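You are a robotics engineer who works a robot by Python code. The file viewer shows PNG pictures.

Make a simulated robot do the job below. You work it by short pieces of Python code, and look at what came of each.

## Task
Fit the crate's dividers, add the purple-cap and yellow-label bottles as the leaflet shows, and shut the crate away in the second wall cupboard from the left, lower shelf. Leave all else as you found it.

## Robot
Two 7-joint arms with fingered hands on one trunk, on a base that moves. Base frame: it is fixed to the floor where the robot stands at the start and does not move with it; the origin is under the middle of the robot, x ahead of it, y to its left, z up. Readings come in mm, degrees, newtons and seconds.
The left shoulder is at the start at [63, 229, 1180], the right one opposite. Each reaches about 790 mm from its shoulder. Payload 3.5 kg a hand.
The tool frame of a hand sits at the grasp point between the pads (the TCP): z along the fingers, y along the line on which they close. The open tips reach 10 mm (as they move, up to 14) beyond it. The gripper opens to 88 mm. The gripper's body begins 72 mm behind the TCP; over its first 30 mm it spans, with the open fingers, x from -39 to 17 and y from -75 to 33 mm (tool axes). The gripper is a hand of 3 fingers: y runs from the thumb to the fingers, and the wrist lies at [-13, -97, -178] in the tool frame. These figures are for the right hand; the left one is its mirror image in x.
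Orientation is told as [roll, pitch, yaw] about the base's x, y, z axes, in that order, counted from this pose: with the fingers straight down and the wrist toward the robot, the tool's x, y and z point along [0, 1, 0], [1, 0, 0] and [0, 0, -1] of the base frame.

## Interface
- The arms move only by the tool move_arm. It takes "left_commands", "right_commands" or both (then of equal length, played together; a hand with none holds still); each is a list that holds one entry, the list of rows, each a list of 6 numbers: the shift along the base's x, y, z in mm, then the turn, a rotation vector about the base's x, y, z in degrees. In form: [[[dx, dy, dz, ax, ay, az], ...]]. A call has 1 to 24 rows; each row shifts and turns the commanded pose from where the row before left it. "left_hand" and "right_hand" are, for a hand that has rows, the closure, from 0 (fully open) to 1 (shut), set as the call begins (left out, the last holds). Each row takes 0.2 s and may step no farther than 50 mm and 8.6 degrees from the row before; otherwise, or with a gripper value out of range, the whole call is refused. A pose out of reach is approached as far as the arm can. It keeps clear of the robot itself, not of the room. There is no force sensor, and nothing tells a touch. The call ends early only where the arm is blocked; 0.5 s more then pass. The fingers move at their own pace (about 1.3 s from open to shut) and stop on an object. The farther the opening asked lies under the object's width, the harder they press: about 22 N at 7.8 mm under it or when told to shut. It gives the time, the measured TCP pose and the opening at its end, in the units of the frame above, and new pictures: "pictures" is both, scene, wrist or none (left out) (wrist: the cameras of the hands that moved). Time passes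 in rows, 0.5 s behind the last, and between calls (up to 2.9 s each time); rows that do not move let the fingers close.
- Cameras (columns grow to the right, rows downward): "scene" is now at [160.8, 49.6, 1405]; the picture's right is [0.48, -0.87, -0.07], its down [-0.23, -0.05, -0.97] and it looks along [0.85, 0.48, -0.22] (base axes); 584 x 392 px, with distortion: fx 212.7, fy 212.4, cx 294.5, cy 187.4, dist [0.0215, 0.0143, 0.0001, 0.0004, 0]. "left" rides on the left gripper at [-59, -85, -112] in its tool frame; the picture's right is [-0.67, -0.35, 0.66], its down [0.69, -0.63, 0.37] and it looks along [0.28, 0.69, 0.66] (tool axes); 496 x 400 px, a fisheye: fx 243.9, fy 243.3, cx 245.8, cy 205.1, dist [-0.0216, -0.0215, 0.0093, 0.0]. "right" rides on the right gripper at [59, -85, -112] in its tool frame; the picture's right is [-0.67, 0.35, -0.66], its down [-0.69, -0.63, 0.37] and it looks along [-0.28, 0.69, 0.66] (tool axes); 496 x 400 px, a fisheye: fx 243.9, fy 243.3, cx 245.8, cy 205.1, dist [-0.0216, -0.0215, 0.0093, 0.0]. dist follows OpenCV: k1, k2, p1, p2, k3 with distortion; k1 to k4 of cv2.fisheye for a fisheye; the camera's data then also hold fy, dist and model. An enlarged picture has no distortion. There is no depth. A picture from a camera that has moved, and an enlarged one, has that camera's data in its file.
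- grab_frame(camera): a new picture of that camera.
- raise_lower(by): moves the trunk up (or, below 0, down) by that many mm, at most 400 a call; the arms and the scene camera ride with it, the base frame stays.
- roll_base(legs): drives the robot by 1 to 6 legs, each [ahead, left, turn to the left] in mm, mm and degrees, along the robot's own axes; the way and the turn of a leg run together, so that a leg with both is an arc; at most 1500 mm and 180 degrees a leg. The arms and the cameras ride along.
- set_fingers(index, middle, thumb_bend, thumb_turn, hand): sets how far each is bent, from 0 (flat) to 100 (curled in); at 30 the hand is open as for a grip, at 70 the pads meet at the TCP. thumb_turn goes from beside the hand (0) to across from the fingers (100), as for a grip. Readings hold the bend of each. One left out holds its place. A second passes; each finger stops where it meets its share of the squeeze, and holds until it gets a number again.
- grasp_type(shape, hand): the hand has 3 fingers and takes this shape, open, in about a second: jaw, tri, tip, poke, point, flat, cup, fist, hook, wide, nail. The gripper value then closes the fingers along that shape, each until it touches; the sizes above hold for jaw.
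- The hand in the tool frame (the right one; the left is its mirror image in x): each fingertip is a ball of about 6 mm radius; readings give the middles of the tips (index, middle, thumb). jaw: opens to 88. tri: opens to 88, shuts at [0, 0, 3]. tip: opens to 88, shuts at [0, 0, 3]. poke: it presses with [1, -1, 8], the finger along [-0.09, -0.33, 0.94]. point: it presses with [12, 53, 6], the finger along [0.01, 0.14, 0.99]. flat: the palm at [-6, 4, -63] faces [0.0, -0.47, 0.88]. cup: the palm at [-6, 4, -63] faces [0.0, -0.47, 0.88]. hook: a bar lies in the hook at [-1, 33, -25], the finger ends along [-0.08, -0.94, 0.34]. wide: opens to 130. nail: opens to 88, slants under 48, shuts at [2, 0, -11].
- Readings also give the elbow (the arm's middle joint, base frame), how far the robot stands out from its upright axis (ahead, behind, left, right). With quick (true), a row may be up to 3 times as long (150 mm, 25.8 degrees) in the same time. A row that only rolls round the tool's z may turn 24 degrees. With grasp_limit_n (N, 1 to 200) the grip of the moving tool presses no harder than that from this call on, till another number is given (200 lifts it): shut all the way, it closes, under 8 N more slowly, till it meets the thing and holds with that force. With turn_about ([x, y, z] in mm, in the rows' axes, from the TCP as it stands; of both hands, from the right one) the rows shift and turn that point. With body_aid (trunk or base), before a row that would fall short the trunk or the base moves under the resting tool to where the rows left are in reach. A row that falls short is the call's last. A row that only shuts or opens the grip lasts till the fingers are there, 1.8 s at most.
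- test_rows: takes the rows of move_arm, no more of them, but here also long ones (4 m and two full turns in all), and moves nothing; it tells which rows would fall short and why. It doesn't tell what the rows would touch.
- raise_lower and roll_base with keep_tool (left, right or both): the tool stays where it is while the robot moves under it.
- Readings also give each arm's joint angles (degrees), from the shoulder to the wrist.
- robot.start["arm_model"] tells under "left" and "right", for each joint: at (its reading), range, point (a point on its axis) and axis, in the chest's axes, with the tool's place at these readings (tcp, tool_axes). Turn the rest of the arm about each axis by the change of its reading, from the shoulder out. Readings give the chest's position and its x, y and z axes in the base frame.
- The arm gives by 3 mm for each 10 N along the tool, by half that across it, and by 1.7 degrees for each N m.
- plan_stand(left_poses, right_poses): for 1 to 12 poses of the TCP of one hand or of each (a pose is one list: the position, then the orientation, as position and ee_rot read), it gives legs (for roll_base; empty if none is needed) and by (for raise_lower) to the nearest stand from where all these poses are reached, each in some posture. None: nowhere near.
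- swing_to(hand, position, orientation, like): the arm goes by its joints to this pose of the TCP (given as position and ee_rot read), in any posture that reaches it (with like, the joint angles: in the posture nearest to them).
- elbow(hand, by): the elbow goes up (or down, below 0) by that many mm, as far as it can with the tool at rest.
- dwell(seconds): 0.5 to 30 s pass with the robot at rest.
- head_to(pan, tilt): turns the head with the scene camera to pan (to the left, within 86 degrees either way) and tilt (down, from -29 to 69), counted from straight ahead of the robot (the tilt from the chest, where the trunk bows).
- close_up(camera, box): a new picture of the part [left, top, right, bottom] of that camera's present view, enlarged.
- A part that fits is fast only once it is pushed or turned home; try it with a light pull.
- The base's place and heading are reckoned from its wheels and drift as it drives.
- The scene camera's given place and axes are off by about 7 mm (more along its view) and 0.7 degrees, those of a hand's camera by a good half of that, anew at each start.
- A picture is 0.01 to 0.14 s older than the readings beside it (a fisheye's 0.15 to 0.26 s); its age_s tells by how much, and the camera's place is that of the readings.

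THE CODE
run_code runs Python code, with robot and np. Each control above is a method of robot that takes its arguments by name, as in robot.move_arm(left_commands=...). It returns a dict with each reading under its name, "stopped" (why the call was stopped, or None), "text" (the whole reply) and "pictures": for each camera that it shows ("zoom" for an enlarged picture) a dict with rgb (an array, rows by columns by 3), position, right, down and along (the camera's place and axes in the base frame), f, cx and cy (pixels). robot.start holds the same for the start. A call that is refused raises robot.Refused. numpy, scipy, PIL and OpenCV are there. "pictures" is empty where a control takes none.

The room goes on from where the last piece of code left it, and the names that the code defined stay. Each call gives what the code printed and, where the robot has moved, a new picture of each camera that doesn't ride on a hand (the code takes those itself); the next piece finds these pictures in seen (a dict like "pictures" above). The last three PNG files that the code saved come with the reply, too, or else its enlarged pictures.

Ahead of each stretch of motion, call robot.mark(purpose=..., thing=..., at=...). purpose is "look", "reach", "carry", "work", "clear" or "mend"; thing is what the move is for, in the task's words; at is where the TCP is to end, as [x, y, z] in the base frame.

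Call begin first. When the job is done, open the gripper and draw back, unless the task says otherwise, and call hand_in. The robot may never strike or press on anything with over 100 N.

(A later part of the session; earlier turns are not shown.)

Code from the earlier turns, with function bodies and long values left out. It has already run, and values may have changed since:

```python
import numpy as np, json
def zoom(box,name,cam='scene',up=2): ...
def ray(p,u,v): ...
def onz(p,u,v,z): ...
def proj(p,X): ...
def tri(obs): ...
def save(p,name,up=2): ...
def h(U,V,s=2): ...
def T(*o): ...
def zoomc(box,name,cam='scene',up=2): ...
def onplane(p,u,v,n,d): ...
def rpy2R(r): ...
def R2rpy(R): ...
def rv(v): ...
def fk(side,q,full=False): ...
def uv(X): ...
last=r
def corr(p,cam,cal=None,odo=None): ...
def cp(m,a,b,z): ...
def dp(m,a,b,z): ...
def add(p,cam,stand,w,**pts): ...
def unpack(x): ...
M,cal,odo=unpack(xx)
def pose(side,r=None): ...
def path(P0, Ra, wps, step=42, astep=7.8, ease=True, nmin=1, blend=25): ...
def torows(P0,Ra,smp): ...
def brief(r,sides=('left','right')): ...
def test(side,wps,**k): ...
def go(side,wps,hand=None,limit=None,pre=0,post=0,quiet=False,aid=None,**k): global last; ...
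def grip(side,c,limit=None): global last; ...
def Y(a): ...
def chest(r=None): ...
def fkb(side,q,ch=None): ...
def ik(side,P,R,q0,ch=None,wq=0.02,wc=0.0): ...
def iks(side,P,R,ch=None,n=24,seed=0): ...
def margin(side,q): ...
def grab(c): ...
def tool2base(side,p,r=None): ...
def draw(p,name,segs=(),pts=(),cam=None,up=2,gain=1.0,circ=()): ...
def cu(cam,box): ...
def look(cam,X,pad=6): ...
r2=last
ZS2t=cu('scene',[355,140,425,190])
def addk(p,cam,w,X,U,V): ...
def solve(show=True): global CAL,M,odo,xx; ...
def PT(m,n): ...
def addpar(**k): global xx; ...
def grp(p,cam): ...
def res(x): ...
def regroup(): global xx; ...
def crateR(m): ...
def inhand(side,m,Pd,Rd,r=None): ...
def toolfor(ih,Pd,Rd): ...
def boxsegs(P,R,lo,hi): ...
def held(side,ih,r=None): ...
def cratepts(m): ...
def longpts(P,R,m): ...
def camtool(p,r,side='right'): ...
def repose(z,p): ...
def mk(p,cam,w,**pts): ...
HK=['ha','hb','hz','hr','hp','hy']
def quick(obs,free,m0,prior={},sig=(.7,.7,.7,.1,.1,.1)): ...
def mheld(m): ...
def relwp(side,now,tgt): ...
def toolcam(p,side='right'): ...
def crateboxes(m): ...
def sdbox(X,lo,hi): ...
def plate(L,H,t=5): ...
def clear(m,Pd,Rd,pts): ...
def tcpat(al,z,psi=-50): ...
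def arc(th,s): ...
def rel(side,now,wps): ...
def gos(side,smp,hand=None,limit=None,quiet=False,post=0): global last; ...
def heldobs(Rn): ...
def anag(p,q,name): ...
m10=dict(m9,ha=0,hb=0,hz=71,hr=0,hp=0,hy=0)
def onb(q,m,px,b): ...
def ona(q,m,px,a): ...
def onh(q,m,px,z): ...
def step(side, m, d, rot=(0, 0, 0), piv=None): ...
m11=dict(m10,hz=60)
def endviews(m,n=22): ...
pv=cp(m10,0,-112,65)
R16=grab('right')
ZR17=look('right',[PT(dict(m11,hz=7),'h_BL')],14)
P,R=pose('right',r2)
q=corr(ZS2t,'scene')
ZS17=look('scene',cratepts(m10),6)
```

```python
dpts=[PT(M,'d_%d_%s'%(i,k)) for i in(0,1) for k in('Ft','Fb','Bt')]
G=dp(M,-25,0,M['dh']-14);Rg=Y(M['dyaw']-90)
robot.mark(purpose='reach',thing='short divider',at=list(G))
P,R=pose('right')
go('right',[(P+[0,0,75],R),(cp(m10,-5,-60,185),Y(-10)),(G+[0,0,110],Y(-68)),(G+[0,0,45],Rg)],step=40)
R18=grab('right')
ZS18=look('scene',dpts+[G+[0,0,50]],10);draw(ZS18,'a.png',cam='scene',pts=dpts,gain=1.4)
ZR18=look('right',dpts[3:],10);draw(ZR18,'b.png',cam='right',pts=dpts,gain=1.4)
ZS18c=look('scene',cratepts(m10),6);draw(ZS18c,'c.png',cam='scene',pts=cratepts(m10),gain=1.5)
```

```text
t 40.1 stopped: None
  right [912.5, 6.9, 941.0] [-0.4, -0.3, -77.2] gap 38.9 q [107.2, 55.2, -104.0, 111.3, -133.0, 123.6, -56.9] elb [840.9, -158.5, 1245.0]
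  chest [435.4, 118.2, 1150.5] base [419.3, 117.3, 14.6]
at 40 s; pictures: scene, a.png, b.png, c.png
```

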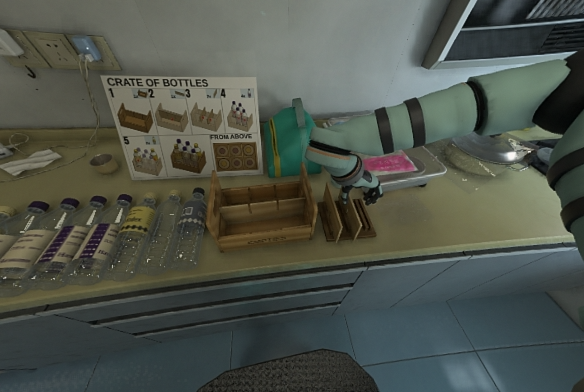

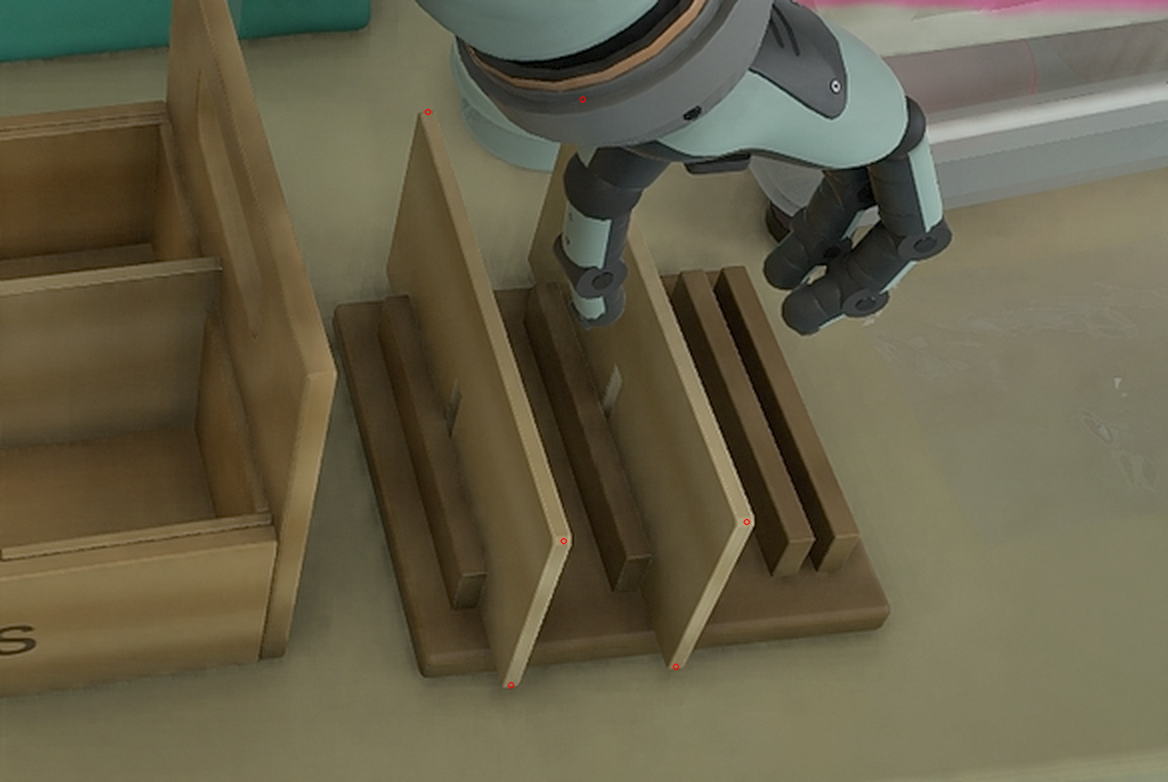

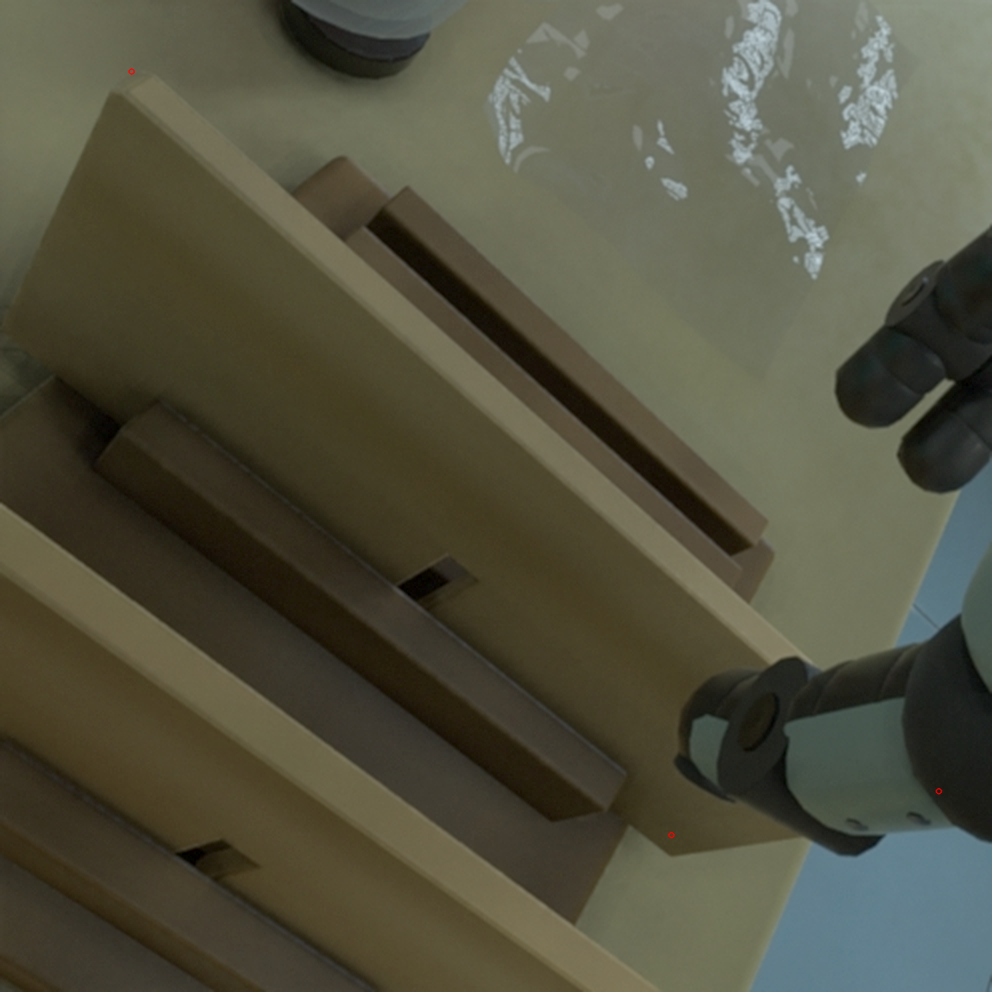

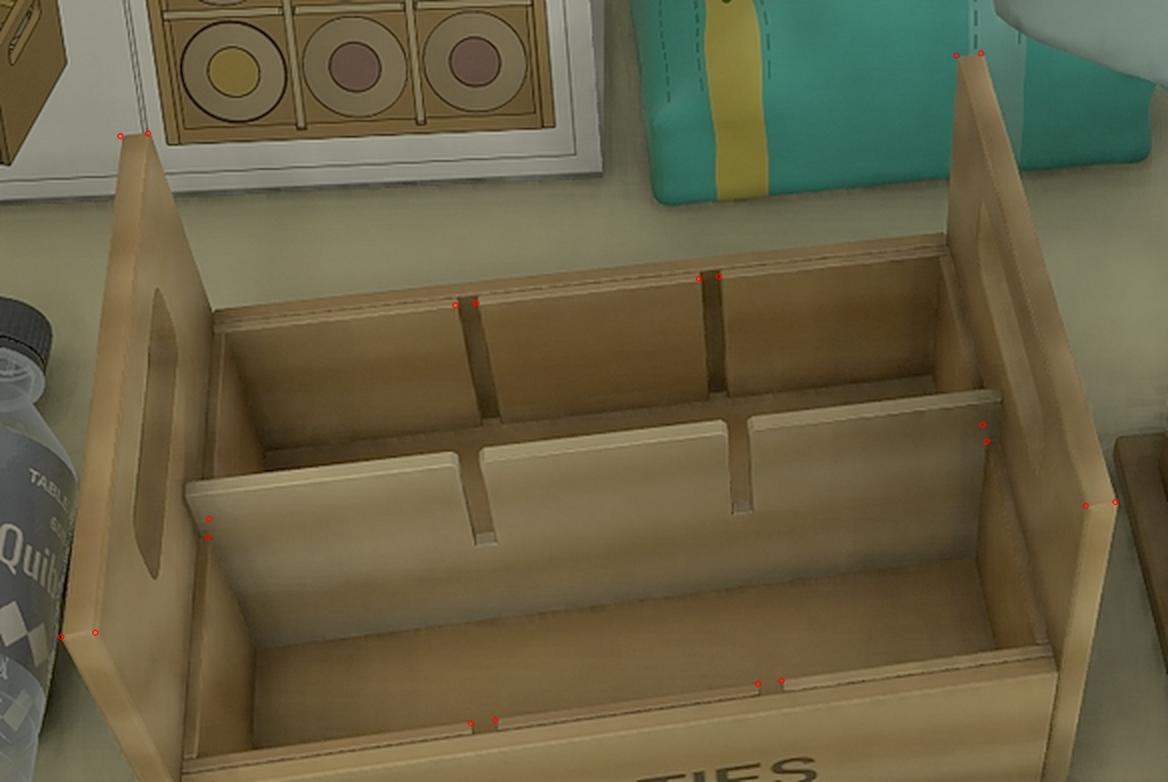

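```python
Gt=G+Rg@np.array([0,1.5,0])
go('right',[(Gt,Rg)],step=20,quiet=True)
grip('right',1.0)
P,R=pose('right')
Rc=Y(m10['yaw']-90)
Tg=cp(m10,-25,37-1.5,97+63)
robot.mark(purpose='carry',thing='short divider',at=list(cp(m10,-25,35.5,68)))
go('right',[(P+[0,0,60],R),(P+[0,0,150],R),(cp(m10,-25,-60,228),Rc),(cp(m10,-25,25,215),Rc),(Tg,Rc)],step=38,blend=20)
R19=grab('right');draw(R19,'a.png',gain=1.5)
def shortpts(P,R,m): return [P+R@np.array([a*m['Ls']/2,2.5,z]) for a in(1,-1) for z in(0,m['dh'])]
sp=shortpts(cp(m10,0,37,97),crateR(m10),m10)
ZS19=look('scene',sp+[PT(m10,'gr_FL_L'),cp(m10,0,-40,60),cp(m10,0,120,139)],5);draw(ZS19,'b.png',cam='scene',pts=sp+cratepts(m10),gain=1.5)
ZR19=look('right',sp+[PT(m10,'gr_FL_L'),PT(m10,'gr_BL_L')],8);draw(ZR19,'c.png',cam='right',pts=sp+cratepts(m10),gain=1.5)
```

```text
t 43.3 stopped: None
  right [911.6, 1.8, 893.6] [0.1, 0.1, -77.8] gap 2.4 q [100.9, 53.4, -104.6, 110.4, -135.8, 119.3, -51.6] elb [843.5, -156.3, 1213.4]
  chest [435.3, 118.0, 1150.5] base [419.3, 117.3, 14.6]
  tips [[5.7, 5.4, 2.8], [-9.2, 6.0, 2.9], [0.0, -7.1, 1.8]] [70.0, 70.0, 68.0, 100.0]
t 47.2 stopped: None
  right [874.5, 268.6, 979.8] [0.2, -0.1, -75.4] gap 0.8 q [118.8, 8.7, -100.4, 63.4, -123.2, 136.0, -69.8] elb [789.9, 84.6, 1238.3]
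  chest [435.8, 119.8, 1144.4] base [419.3, 117.3, 14.6]
at 47 s; pictures: scene, a.png, b.png, c.png
```

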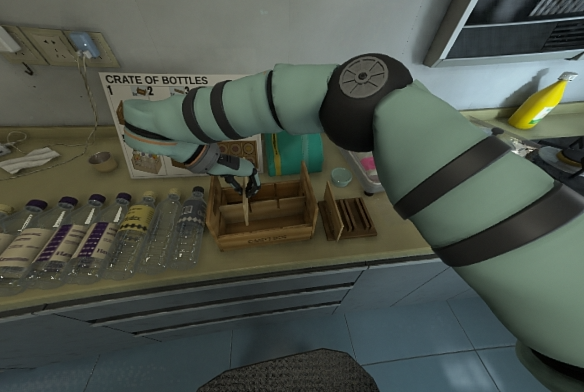

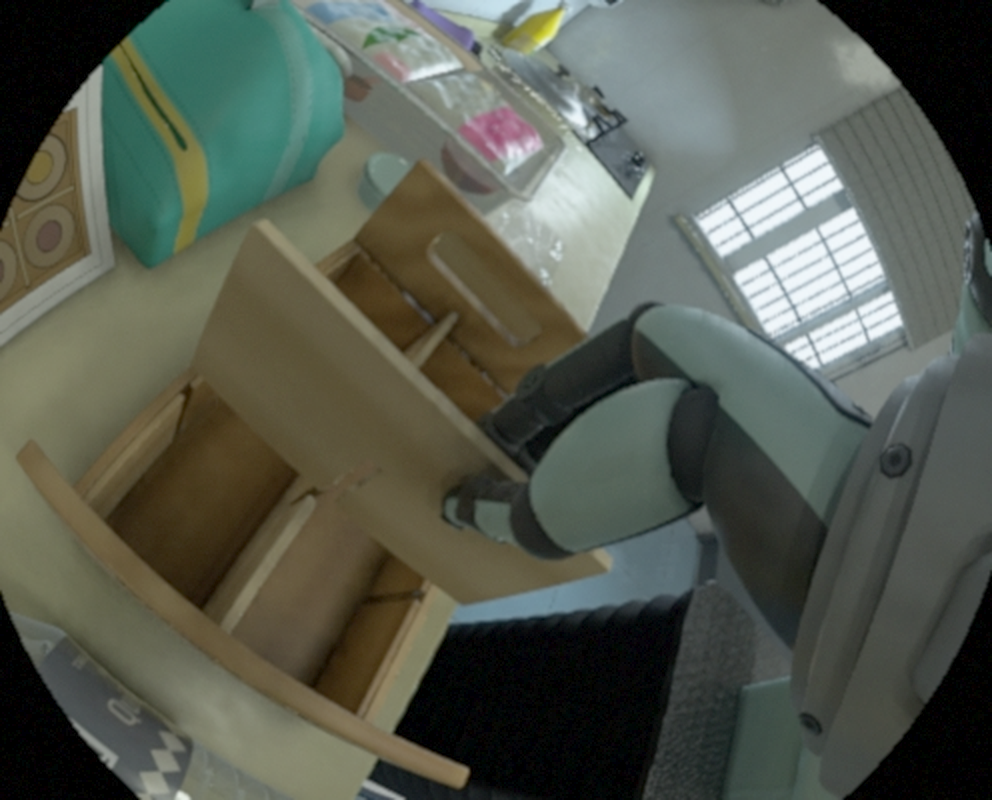

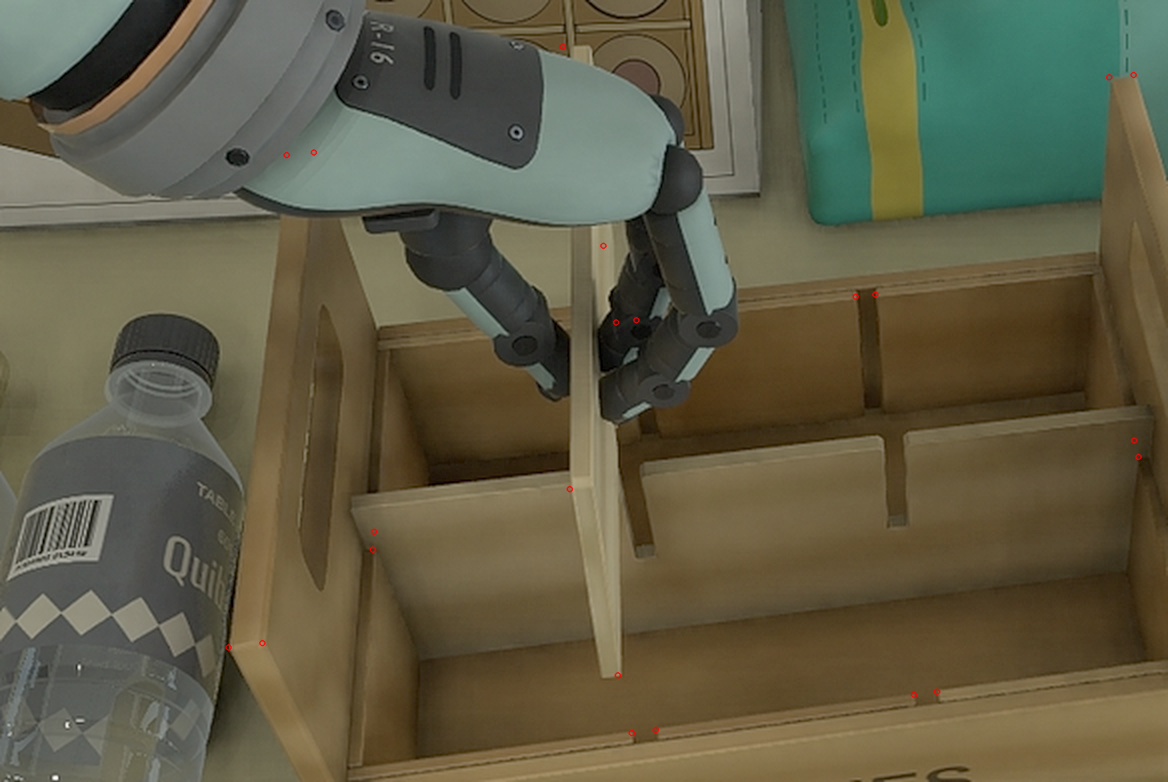

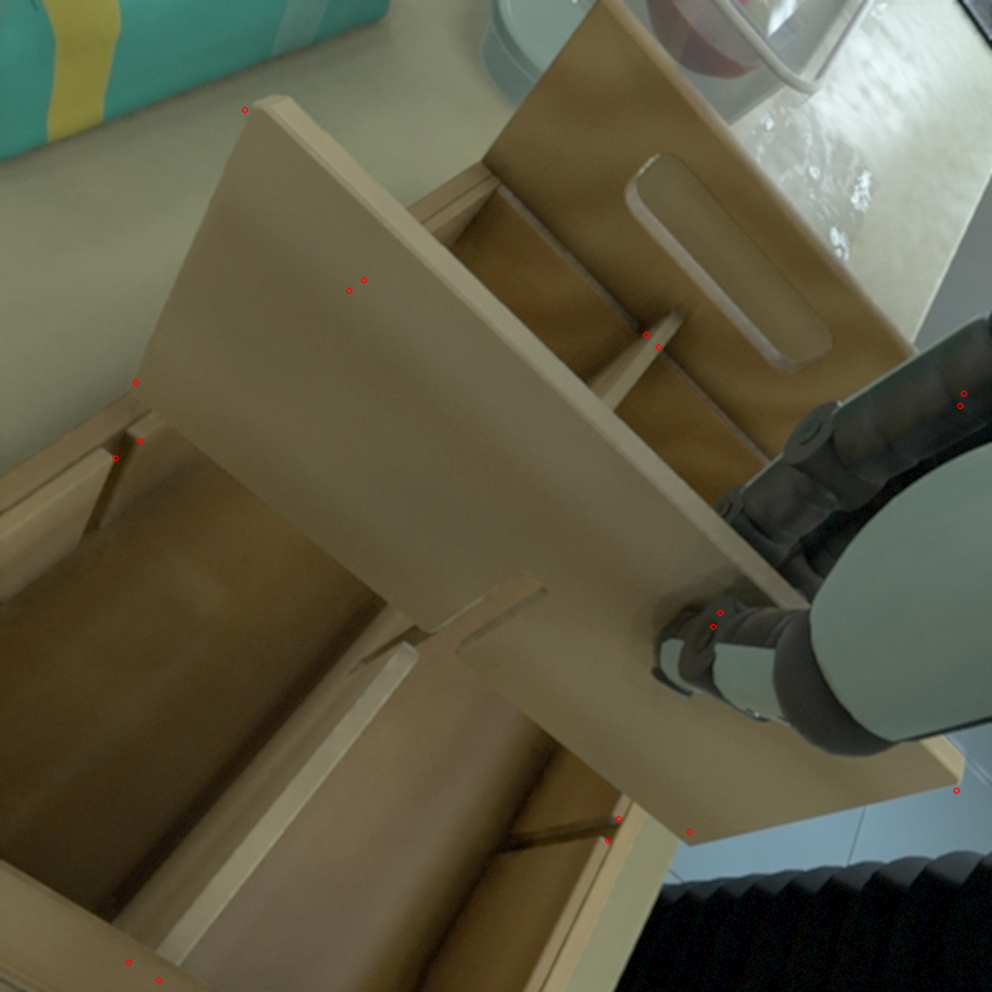

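```python
_PT1=PT
def PT(m,n):
    k=n.split('_');sg={'L':1,'R':-1,'F':-1,'B':1}
    if k[0]=='k':  # held short divider: k_<F|B><t|b|s>_<L|R>
        e,zz=k[1]
        loc=[sg[e]*(m['sw']/2 if zz=='s' else m['Ls']/2),sg[k[2]]*2.5,{'t':m['dh'],'b':0,'s':39}[zz]]
        return cp(m,*(np.array([m['ha'],m['hb'],m['hz']])+rv([m['hr'],m['hp'],m['hy']])@np.array(loc)))
    return _PT1(m,n)
o19=mk(ZS19,'scene',1,k_Ft_L=(570,489),k_Ft_R=(594,487),k_Fb_L=(601,679),k_Fb_R=(622,677),k_Bt_L=(573,47),k_Bt_R=(591,46),gr_FL_L=(633,733),gr_FL_R=(657,731),gr_FR_L=(914,694),gr_FR_R=(937,692),gr_BR_L=(857,296),gr_BR_R=(876,295),top_FL_o=(229,648),top_FL_i=(263,645),top_BR_i=(1110,78),top_BR_o=(1135,76))
def heldobs(Rn): return mk(repose(ZR19,Rn),'right',.8,k_Bt_L=(252,104),k_Bb_L=(131,391),k_Ft_L=(959,785),k_Fb_L=(689,847),k_Bs_L=(527,570),k_Fs_L=(550,592))
o19+=heldobs(R19)+mk(ZR19,'right',.8,gr_BL_L=(112,457),gr_BL_R=(136,439),gr_FL_L=(605,840),gr_FL_R=(613,819))+mk(R19,'right',1,top_BL_o=(17,457),top_BL_i=(33,440),top_FL_o=(461,789),top_FL_i=(470,770),top_BR_o=(421,160))
m19=quick(o19,HK+['cx','cy','z0','yaw','Ls'],dict(m10,ha=0,hb=37,hz=97,hr=0,hp=0,hy=0),prior=dict(cx=1,cy=1,z0=1,yaw=.3,Ls=.6),sig=(1.2,1.2,1.2,.12,.12,.12))
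q=corr(ZS19,'scene')
print([ona(q,m19,px,-2.5) for px in[(637,557),(656,555),(887,528),(906,526)]])
q=corr(ZR19,'right')
print([onb(q,m19,px,-112.4) for px in[(660,153),(632,185),(640,190),(785,372),(832,350),(795,360)]])
```

```text
{'ha': (-1.57, 0.26), 'hb': (39.84, 0.26), 'hz': (98.14, 0.38), 'hr': (3.06, 0.23), 'hp': (0.69, 0.21), 'hy': (-0.77, 0.14), 'cx': (908.35, 0.76), 'cy': (240.27, 0.76), 'z0': (819.93, 0.84), 'yaw': (14.8, 0.12), 'Ls': (149.51, 0.44)}
rms 0.77 [('right', 'top_BR_o', [3.7, -1.7])]
[array([-2.5, 39.1, 45.4]), array([-2.5, 33.6, 45.2]), array([ -2.5, -34.2,  44.6]), array([ -2.5, -39.8,  44.4])]
[array([  41.9, -112.4,  117.9]), array([  41.4, -112.4,  102.2]), array([  38.6, -112.4,  103.2]), array([ -37.9, -112.4,   96.9]), array([ -40.5, -112.4,  117.2]), array([ -36.3, -112.4,  103.4])]
at 47 s; pictures: none, as the robot has not moved
```

```python
now=mheld(m19)
smp=[relwp('right',now,(cp(m19,0,36.7,z),crateR(m19))) for z in(94,89,85,80,75,70)]
gos('right',smp)
def sviews(m,b,side):
    a=look('scene',[cp(m,-75,b,60),cp(m,-75,b,150),cp(m,0,b,60),cp(m,-75,b+25,100),cp(m,-75,b-25,60)],5);draw(a,'a.png',gain=1.5)
    b_=look('right',[cp(m,73,b,65)],22);draw(b_,'b.png',gain=1.5)
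    c=look('right',[cp(m,-73,b,65)],22);draw(c,'c.png',gain=1.7)
    return a,b_,c
ZS20,ZR20,ZR20b=sviews(m19,37,'L');R20=grab('right')
```

```text
t 48.8 stopped: None
  right [875.2, 269.1, 951.6] [0.7, -3.1, -74.6] gap 0.1 q [116.6, 5.5, -103.1, 61.5, -124.3, 134.7, -68.9] elb [781.4, 93.1, 1218.5]
  chest [435.6, 119.8, 1144.4] base [419.3, 117.3, 14.6]
at 49 s; pictures: scene, a.png, b.png, c.png
```

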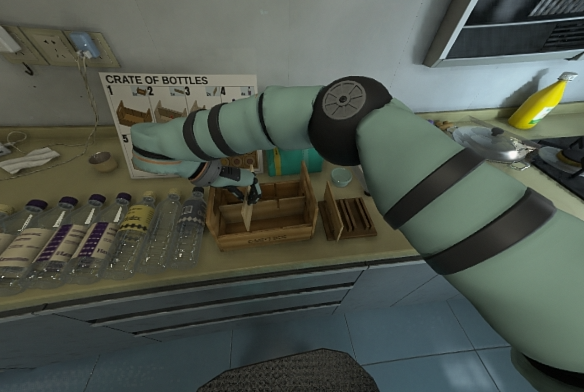

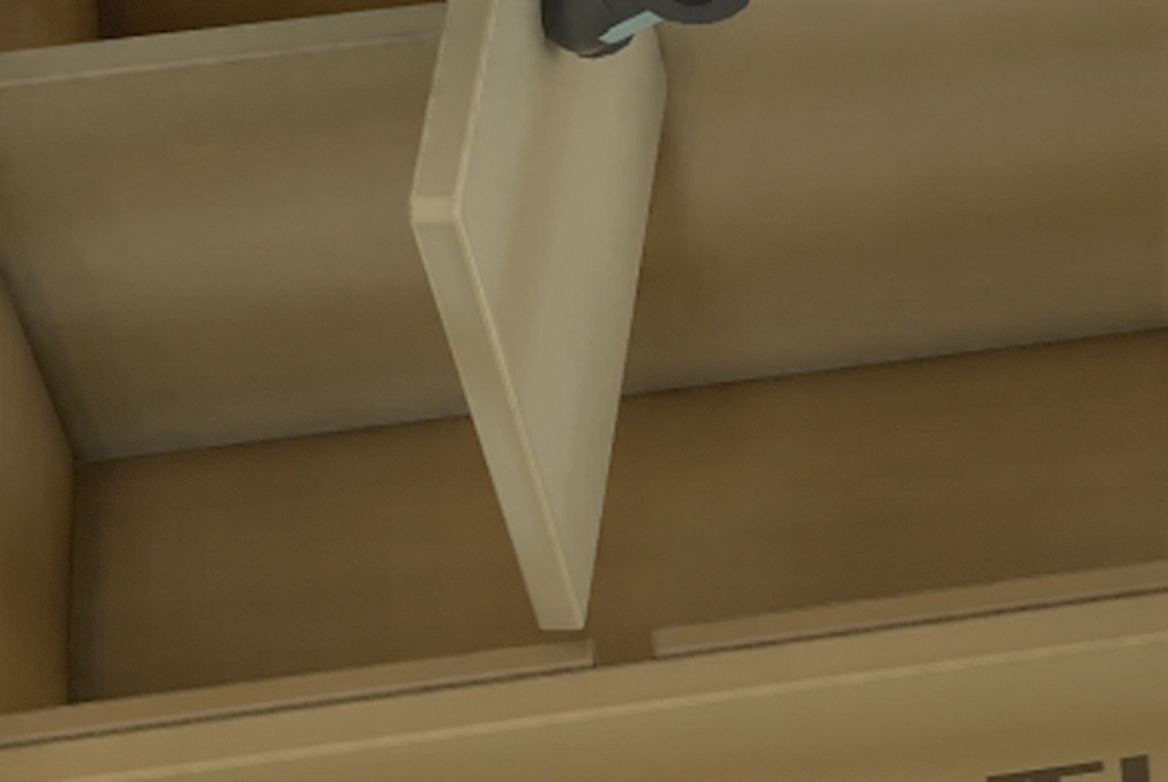

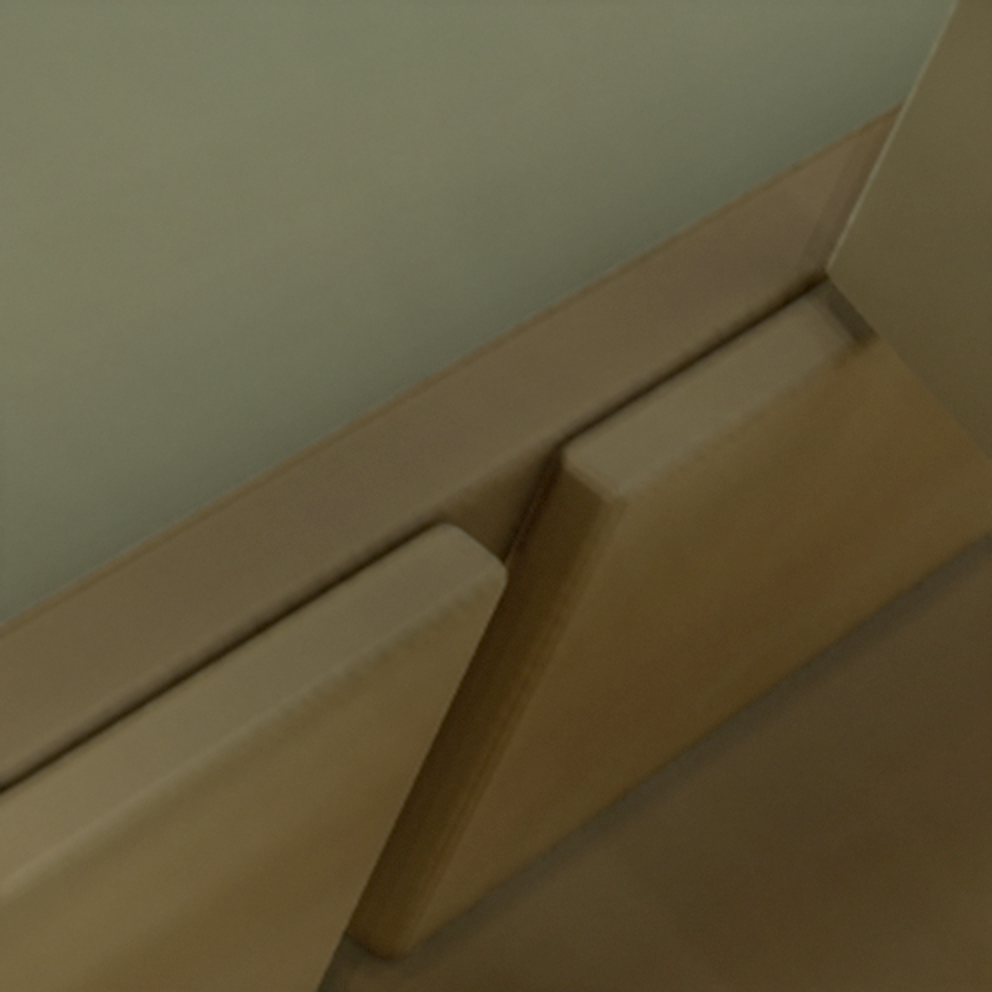

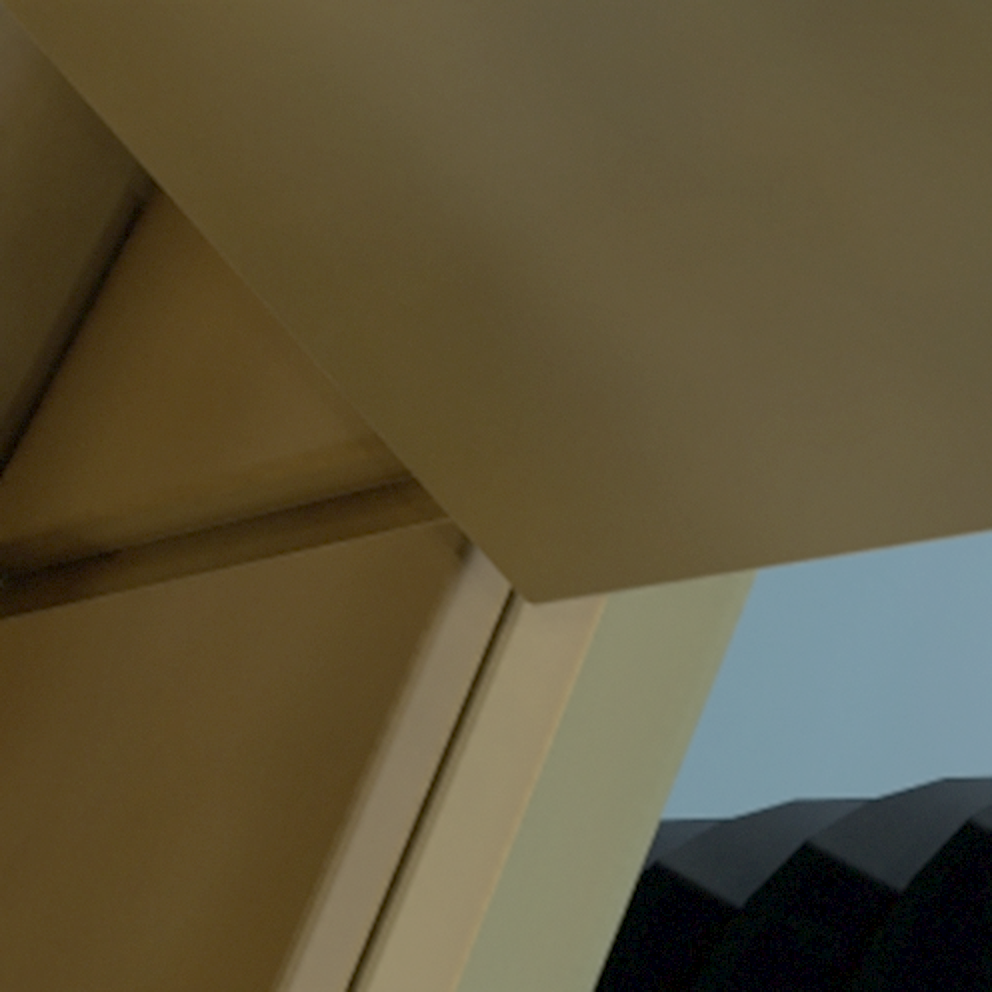

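```python
print(last['right_fingertips'])
ZS20w=look('scene',sp+[PT(m10,'gr_FL_L'),cp(m10,0,-40,60),cp(m10,0,120,139)],5);draw(ZS20w,'a.png',gain=1.5)
ZR20w=cu('right',[70,95,320,330]);draw(ZR20w,'b.png',gain=1.5)
ZR20c=look('right',[cp(m19,0,37,82)],22);draw(ZR20c,'c.png',gain=1.6)
```

```text
[[3.5, 5.7, 3.3], [-10.1, 3.2, 1.5], [1.8, -6.3, 2.4]]
at 49 s; pictures: a.png, b.png, c.png
```

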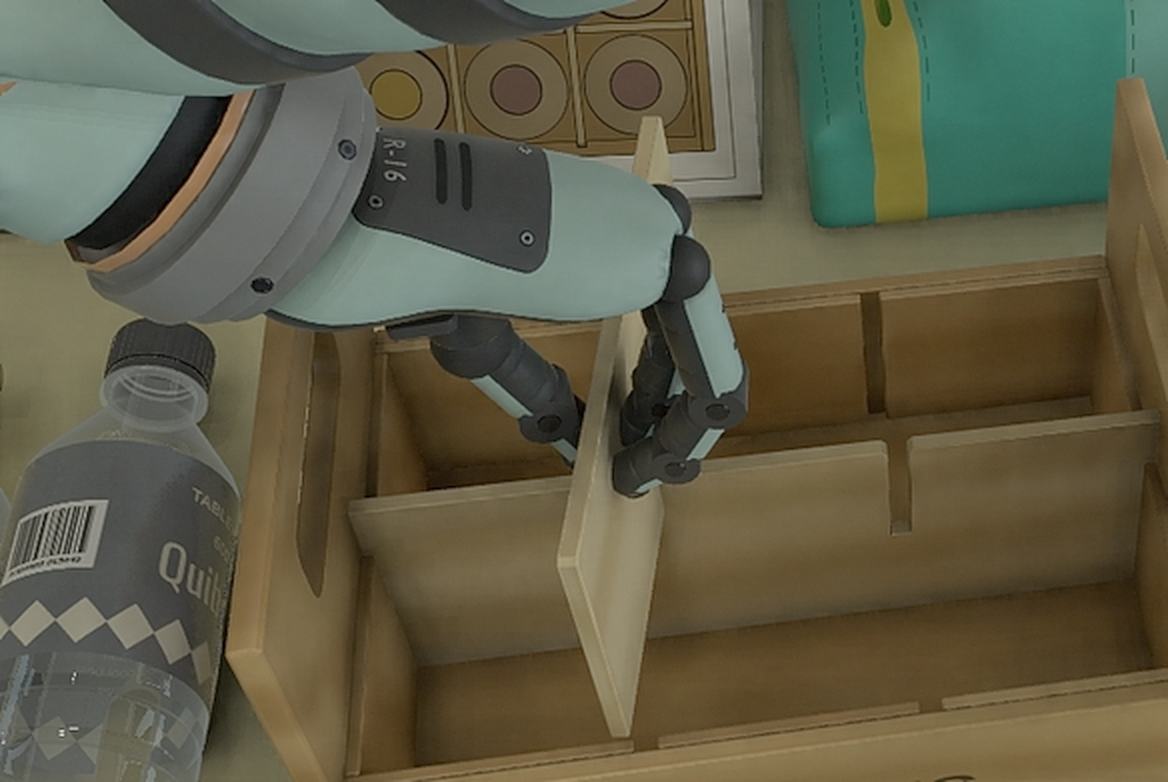

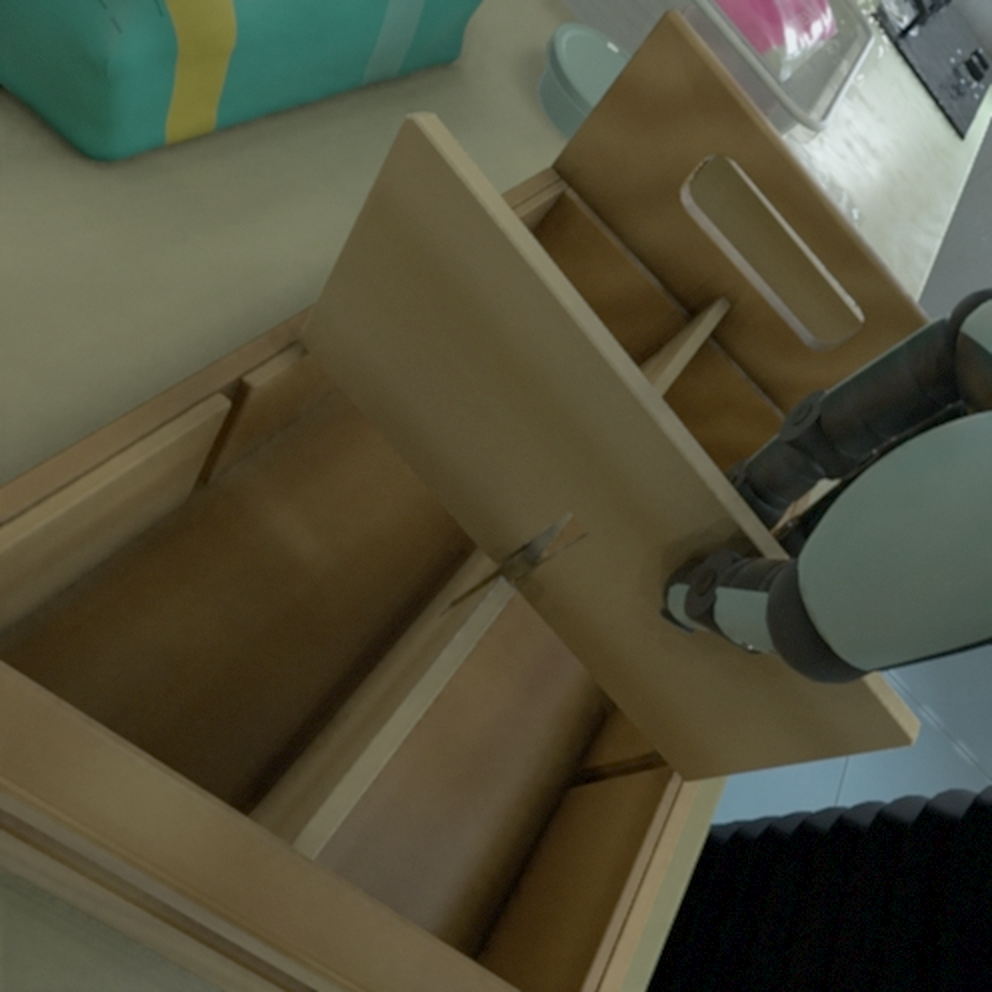

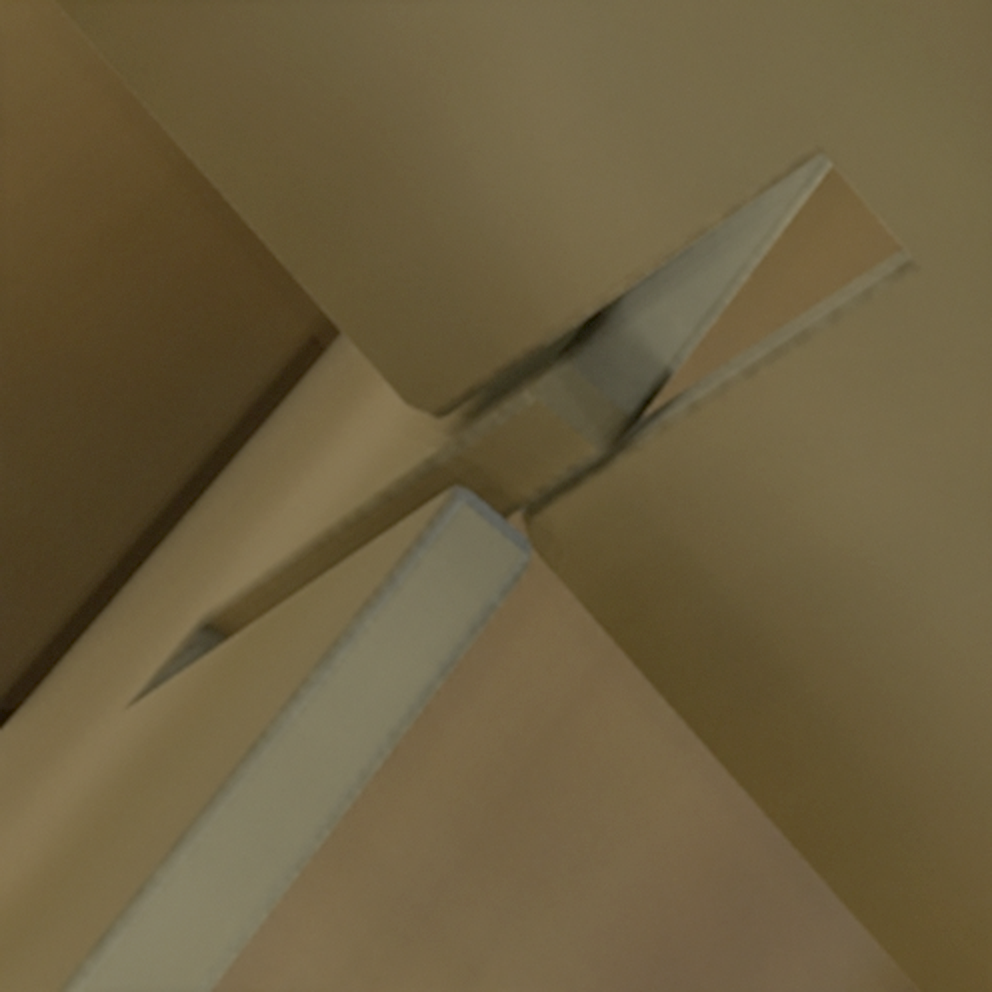

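```python
o20=mk(ZS20w,'scene',1,k_Ft_L=(558,563),k_Ft_R=(580,563),k_Fb_L=(611,737),k_Fb_R=(630,737),k_Bt_L=(643,118),k_Bt_R=(662,118),gr_FL_L=(633,741),gr_FL_R=(659,738),gr_FR_L=(918,703),gr_FR_R=(942,700),gr_BR_L=(861,299),gr_BR_R=(880,297),top_FL_o=(226,655),top_FL_i=(260,652),top_BR_i=(1117,80),top_BR_o=(1143,78))
o20+=mk(ZR20w,'right',.8,k_Bt_L=(406,117),k_Ft_L=(913,745),k_Bs_L=(569,512),k_Fs_L=(588,533))
o20+=mk(ZR20,'right',.25,k_Bb_L=(828,272),gr_BL_L=(506,570),gr_BL_R=(615,500))+mk(ZR20b,'right',.25,k_Fb_L=(527,605),gr_FL_L=(480,512))
o20+=mk(ZS20,'scene',.6,k_Fb_L=(541,629),k_Fb_R=(584,629),gr_FL_L=(592,639),gr_FL_R=(652,632))
m20=quick(o20,HK+['cx','cy','z0','yaw'],dict(m19,ha=0,hb=34,hz=70,hr=0,hp=0,hy=-8),prior=dict(cx=1,cy=1,z0=1,yaw=.3),sig=(1.2,1.2,1.2,.12,.12,.12))
now=mheld(m20)
go('right',[relwp('right',now,(cp(m20,m20['ha']*.5,36.8,71),crateR(m20)))],step=3,astep=3)
ZS21,ZR21,ZR21b=sviews(m20,37,'L');R21=grab('right');print(last['right_fingertips'])
```

```text
{'ha': (-0.11, 0.25), 'hb': (30.26, 0.25), 'hz': (70.48, 0.39), 'hr': (-1.27, 0.25), 'hp': (0.33, 0.17), 'hy': (-9.5, 0.16), 'cx': (908.16, 0.71), 'cy': (240.13, 0.72), 'z0': (819.88, 0.71), 'yaw': (14.75, 0.12)}
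rms 0.62 [('right', 'k_Bb_L', [-0.5, 2.3])]
t 50.3 stopped: None
  right [874.4, 269.5, 953.2] [1.2, -2.0, -64.7] gap 0.9 q [117.1, 8.5, -101.3, 69.2, -126.0, 129.1, -68.9] elb [791.3, 82.5, 1226.3]
  chest [435.5, 119.7, 1144.4] base [419.3, 117.3, 14.6]
[[3.6, 4.9, 2.1], [-6.2, 3.7, 2.4], [0.7, -7.3, 3.6]]
at 50 s; pictures: scene, a.png, b.png, c.png
```

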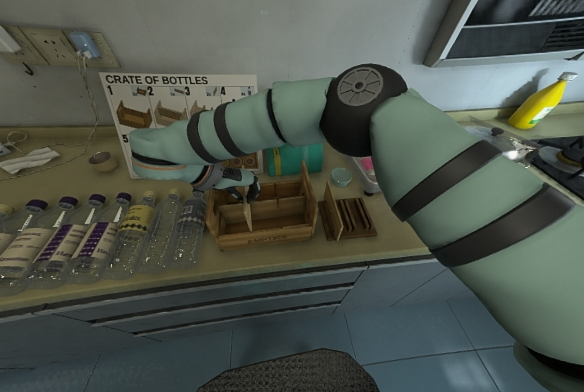

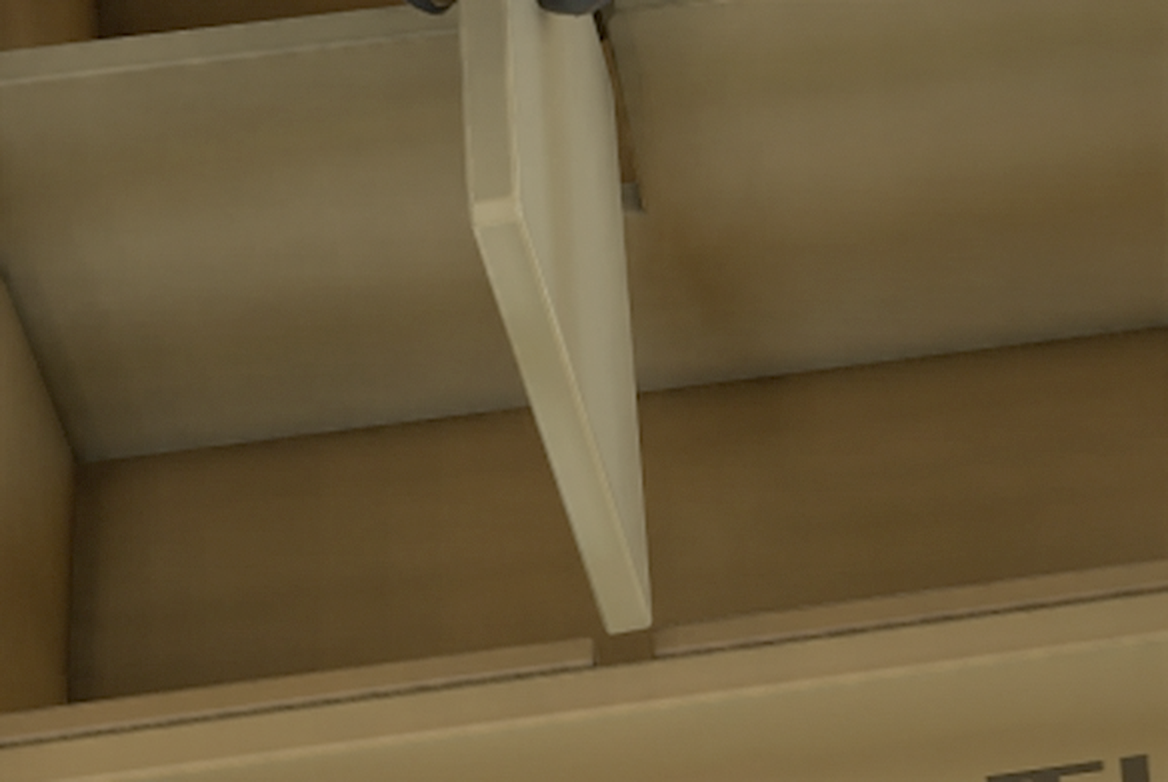

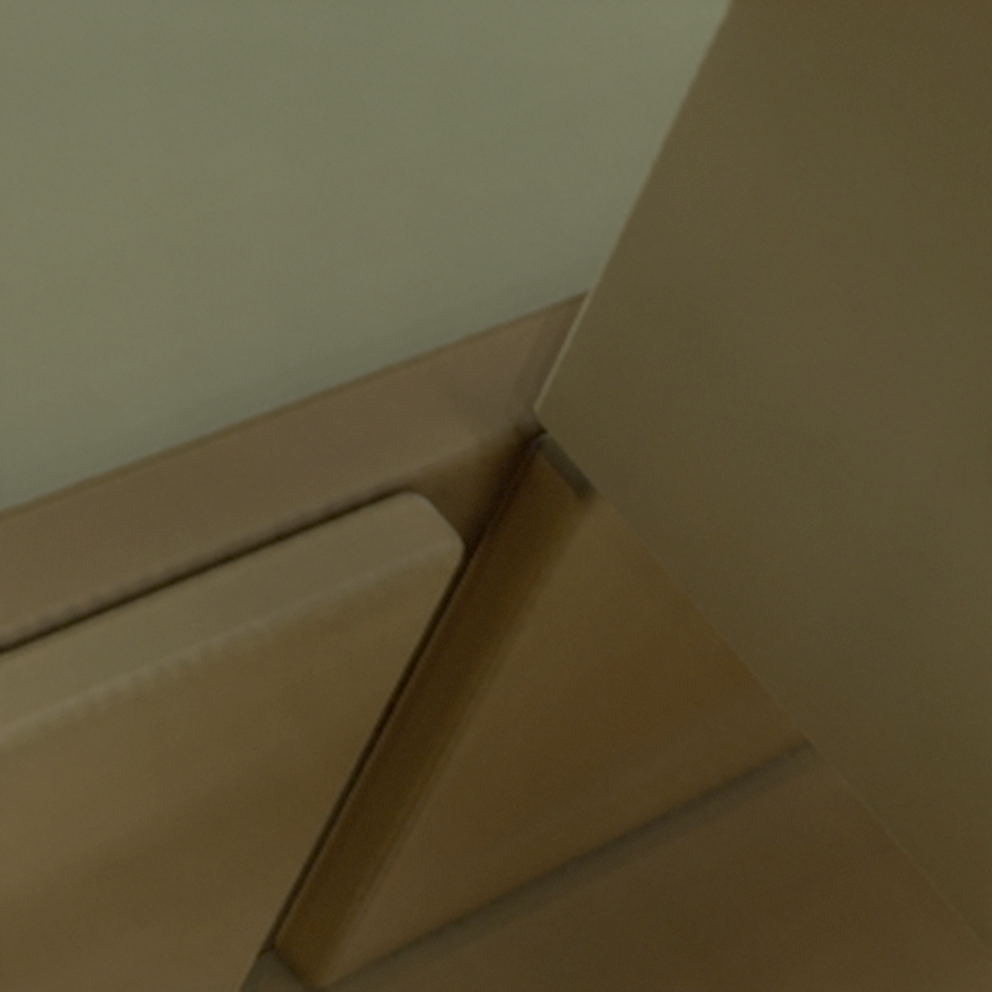

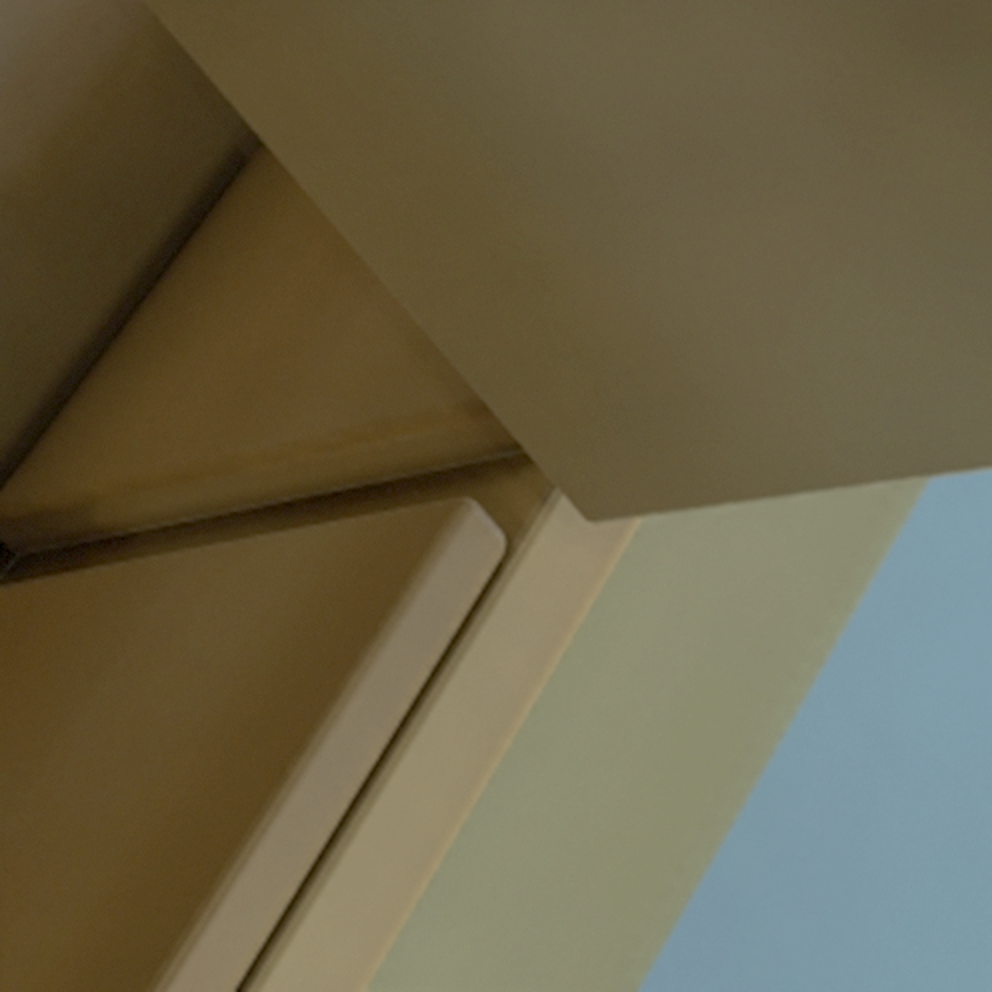

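```python
q=corr(ZR21,'right')
print('B div',ona(q,m20,(535,412),74.8),ona(q,m20,(728,5),74.8),' grooveL',ona(q,m20,(412,490),75.5),ona(q,m20,(466,545),72.3),' grooveR',ona(q,m20,(535,440),75.5),ona(q,m20,(280,940),75.5))
q=corr(ZR21b,'right')
print('F div',ona(q,m20,(590,522),-74.8),ona(q,m20,(985,468),-74.8),' grooveL',ona(q,m20,(506,541),-75.5),ona(q,m20,(467,496),-72.3),' grooveR',ona(q,m20,(515,452),-75.5),ona(q,m20,(30,553),-75.5))
q=corr(ZS21,'scene')
print('scene F',[ona(q,m20,px,-74.8) for px in[(608,634),(651,629),(473,222),(522,218)]],'groove',[ona(q,m20,px,-75.5) for px in[(594,665),(656,657)]])
```

```text
B div [74.8 38.1 72.7] [ 74.8  38.9 106.2]  grooveL [75.5 42.4 67.4] [72.3 42.  67. ]  grooveR [75.5 36.1 67.5] [75.5 36.   8.9]
F div [-74.8  39.1  71.2] [-74.8  39.9 102.4]  grooveL [-75.5  38.7  62.6] [-72.3  38.5  62.2]  grooveR [-75.5  32.1  57.5] [-75.5  32.8   4.4]
scene F [array([-74.8,  37.8,  70. ]), array([-74.8,  33.3,  69.9]), array([-74.8,  40.6, 147.4]), array([-74.8,  36.1, 147.1])] groove [array([-75.5,  39.9,  65.3]), array([-75.5,  33.3,  65.2])]
at 50 s; pictures: none, as the robot has not moved
```

```python
ZS21w=look('scene',sp+[PT(m10,'gr_FL_L'),cp(m10,0,-40,60),cp(m10,0,120,139)],5);draw(ZS21w,'a.png',gain=1.5)
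ZR21w=cu('right',[70,95,320,330]);draw(ZR21w,'b.png',gain=1.5)
ZR21c=look('right',[cp(m19,0,37,82)],22);draw(ZR21c,'c.png',gain=1.6)
```

```text
at 50 s; pictures: a.png, b.png, c.png
```

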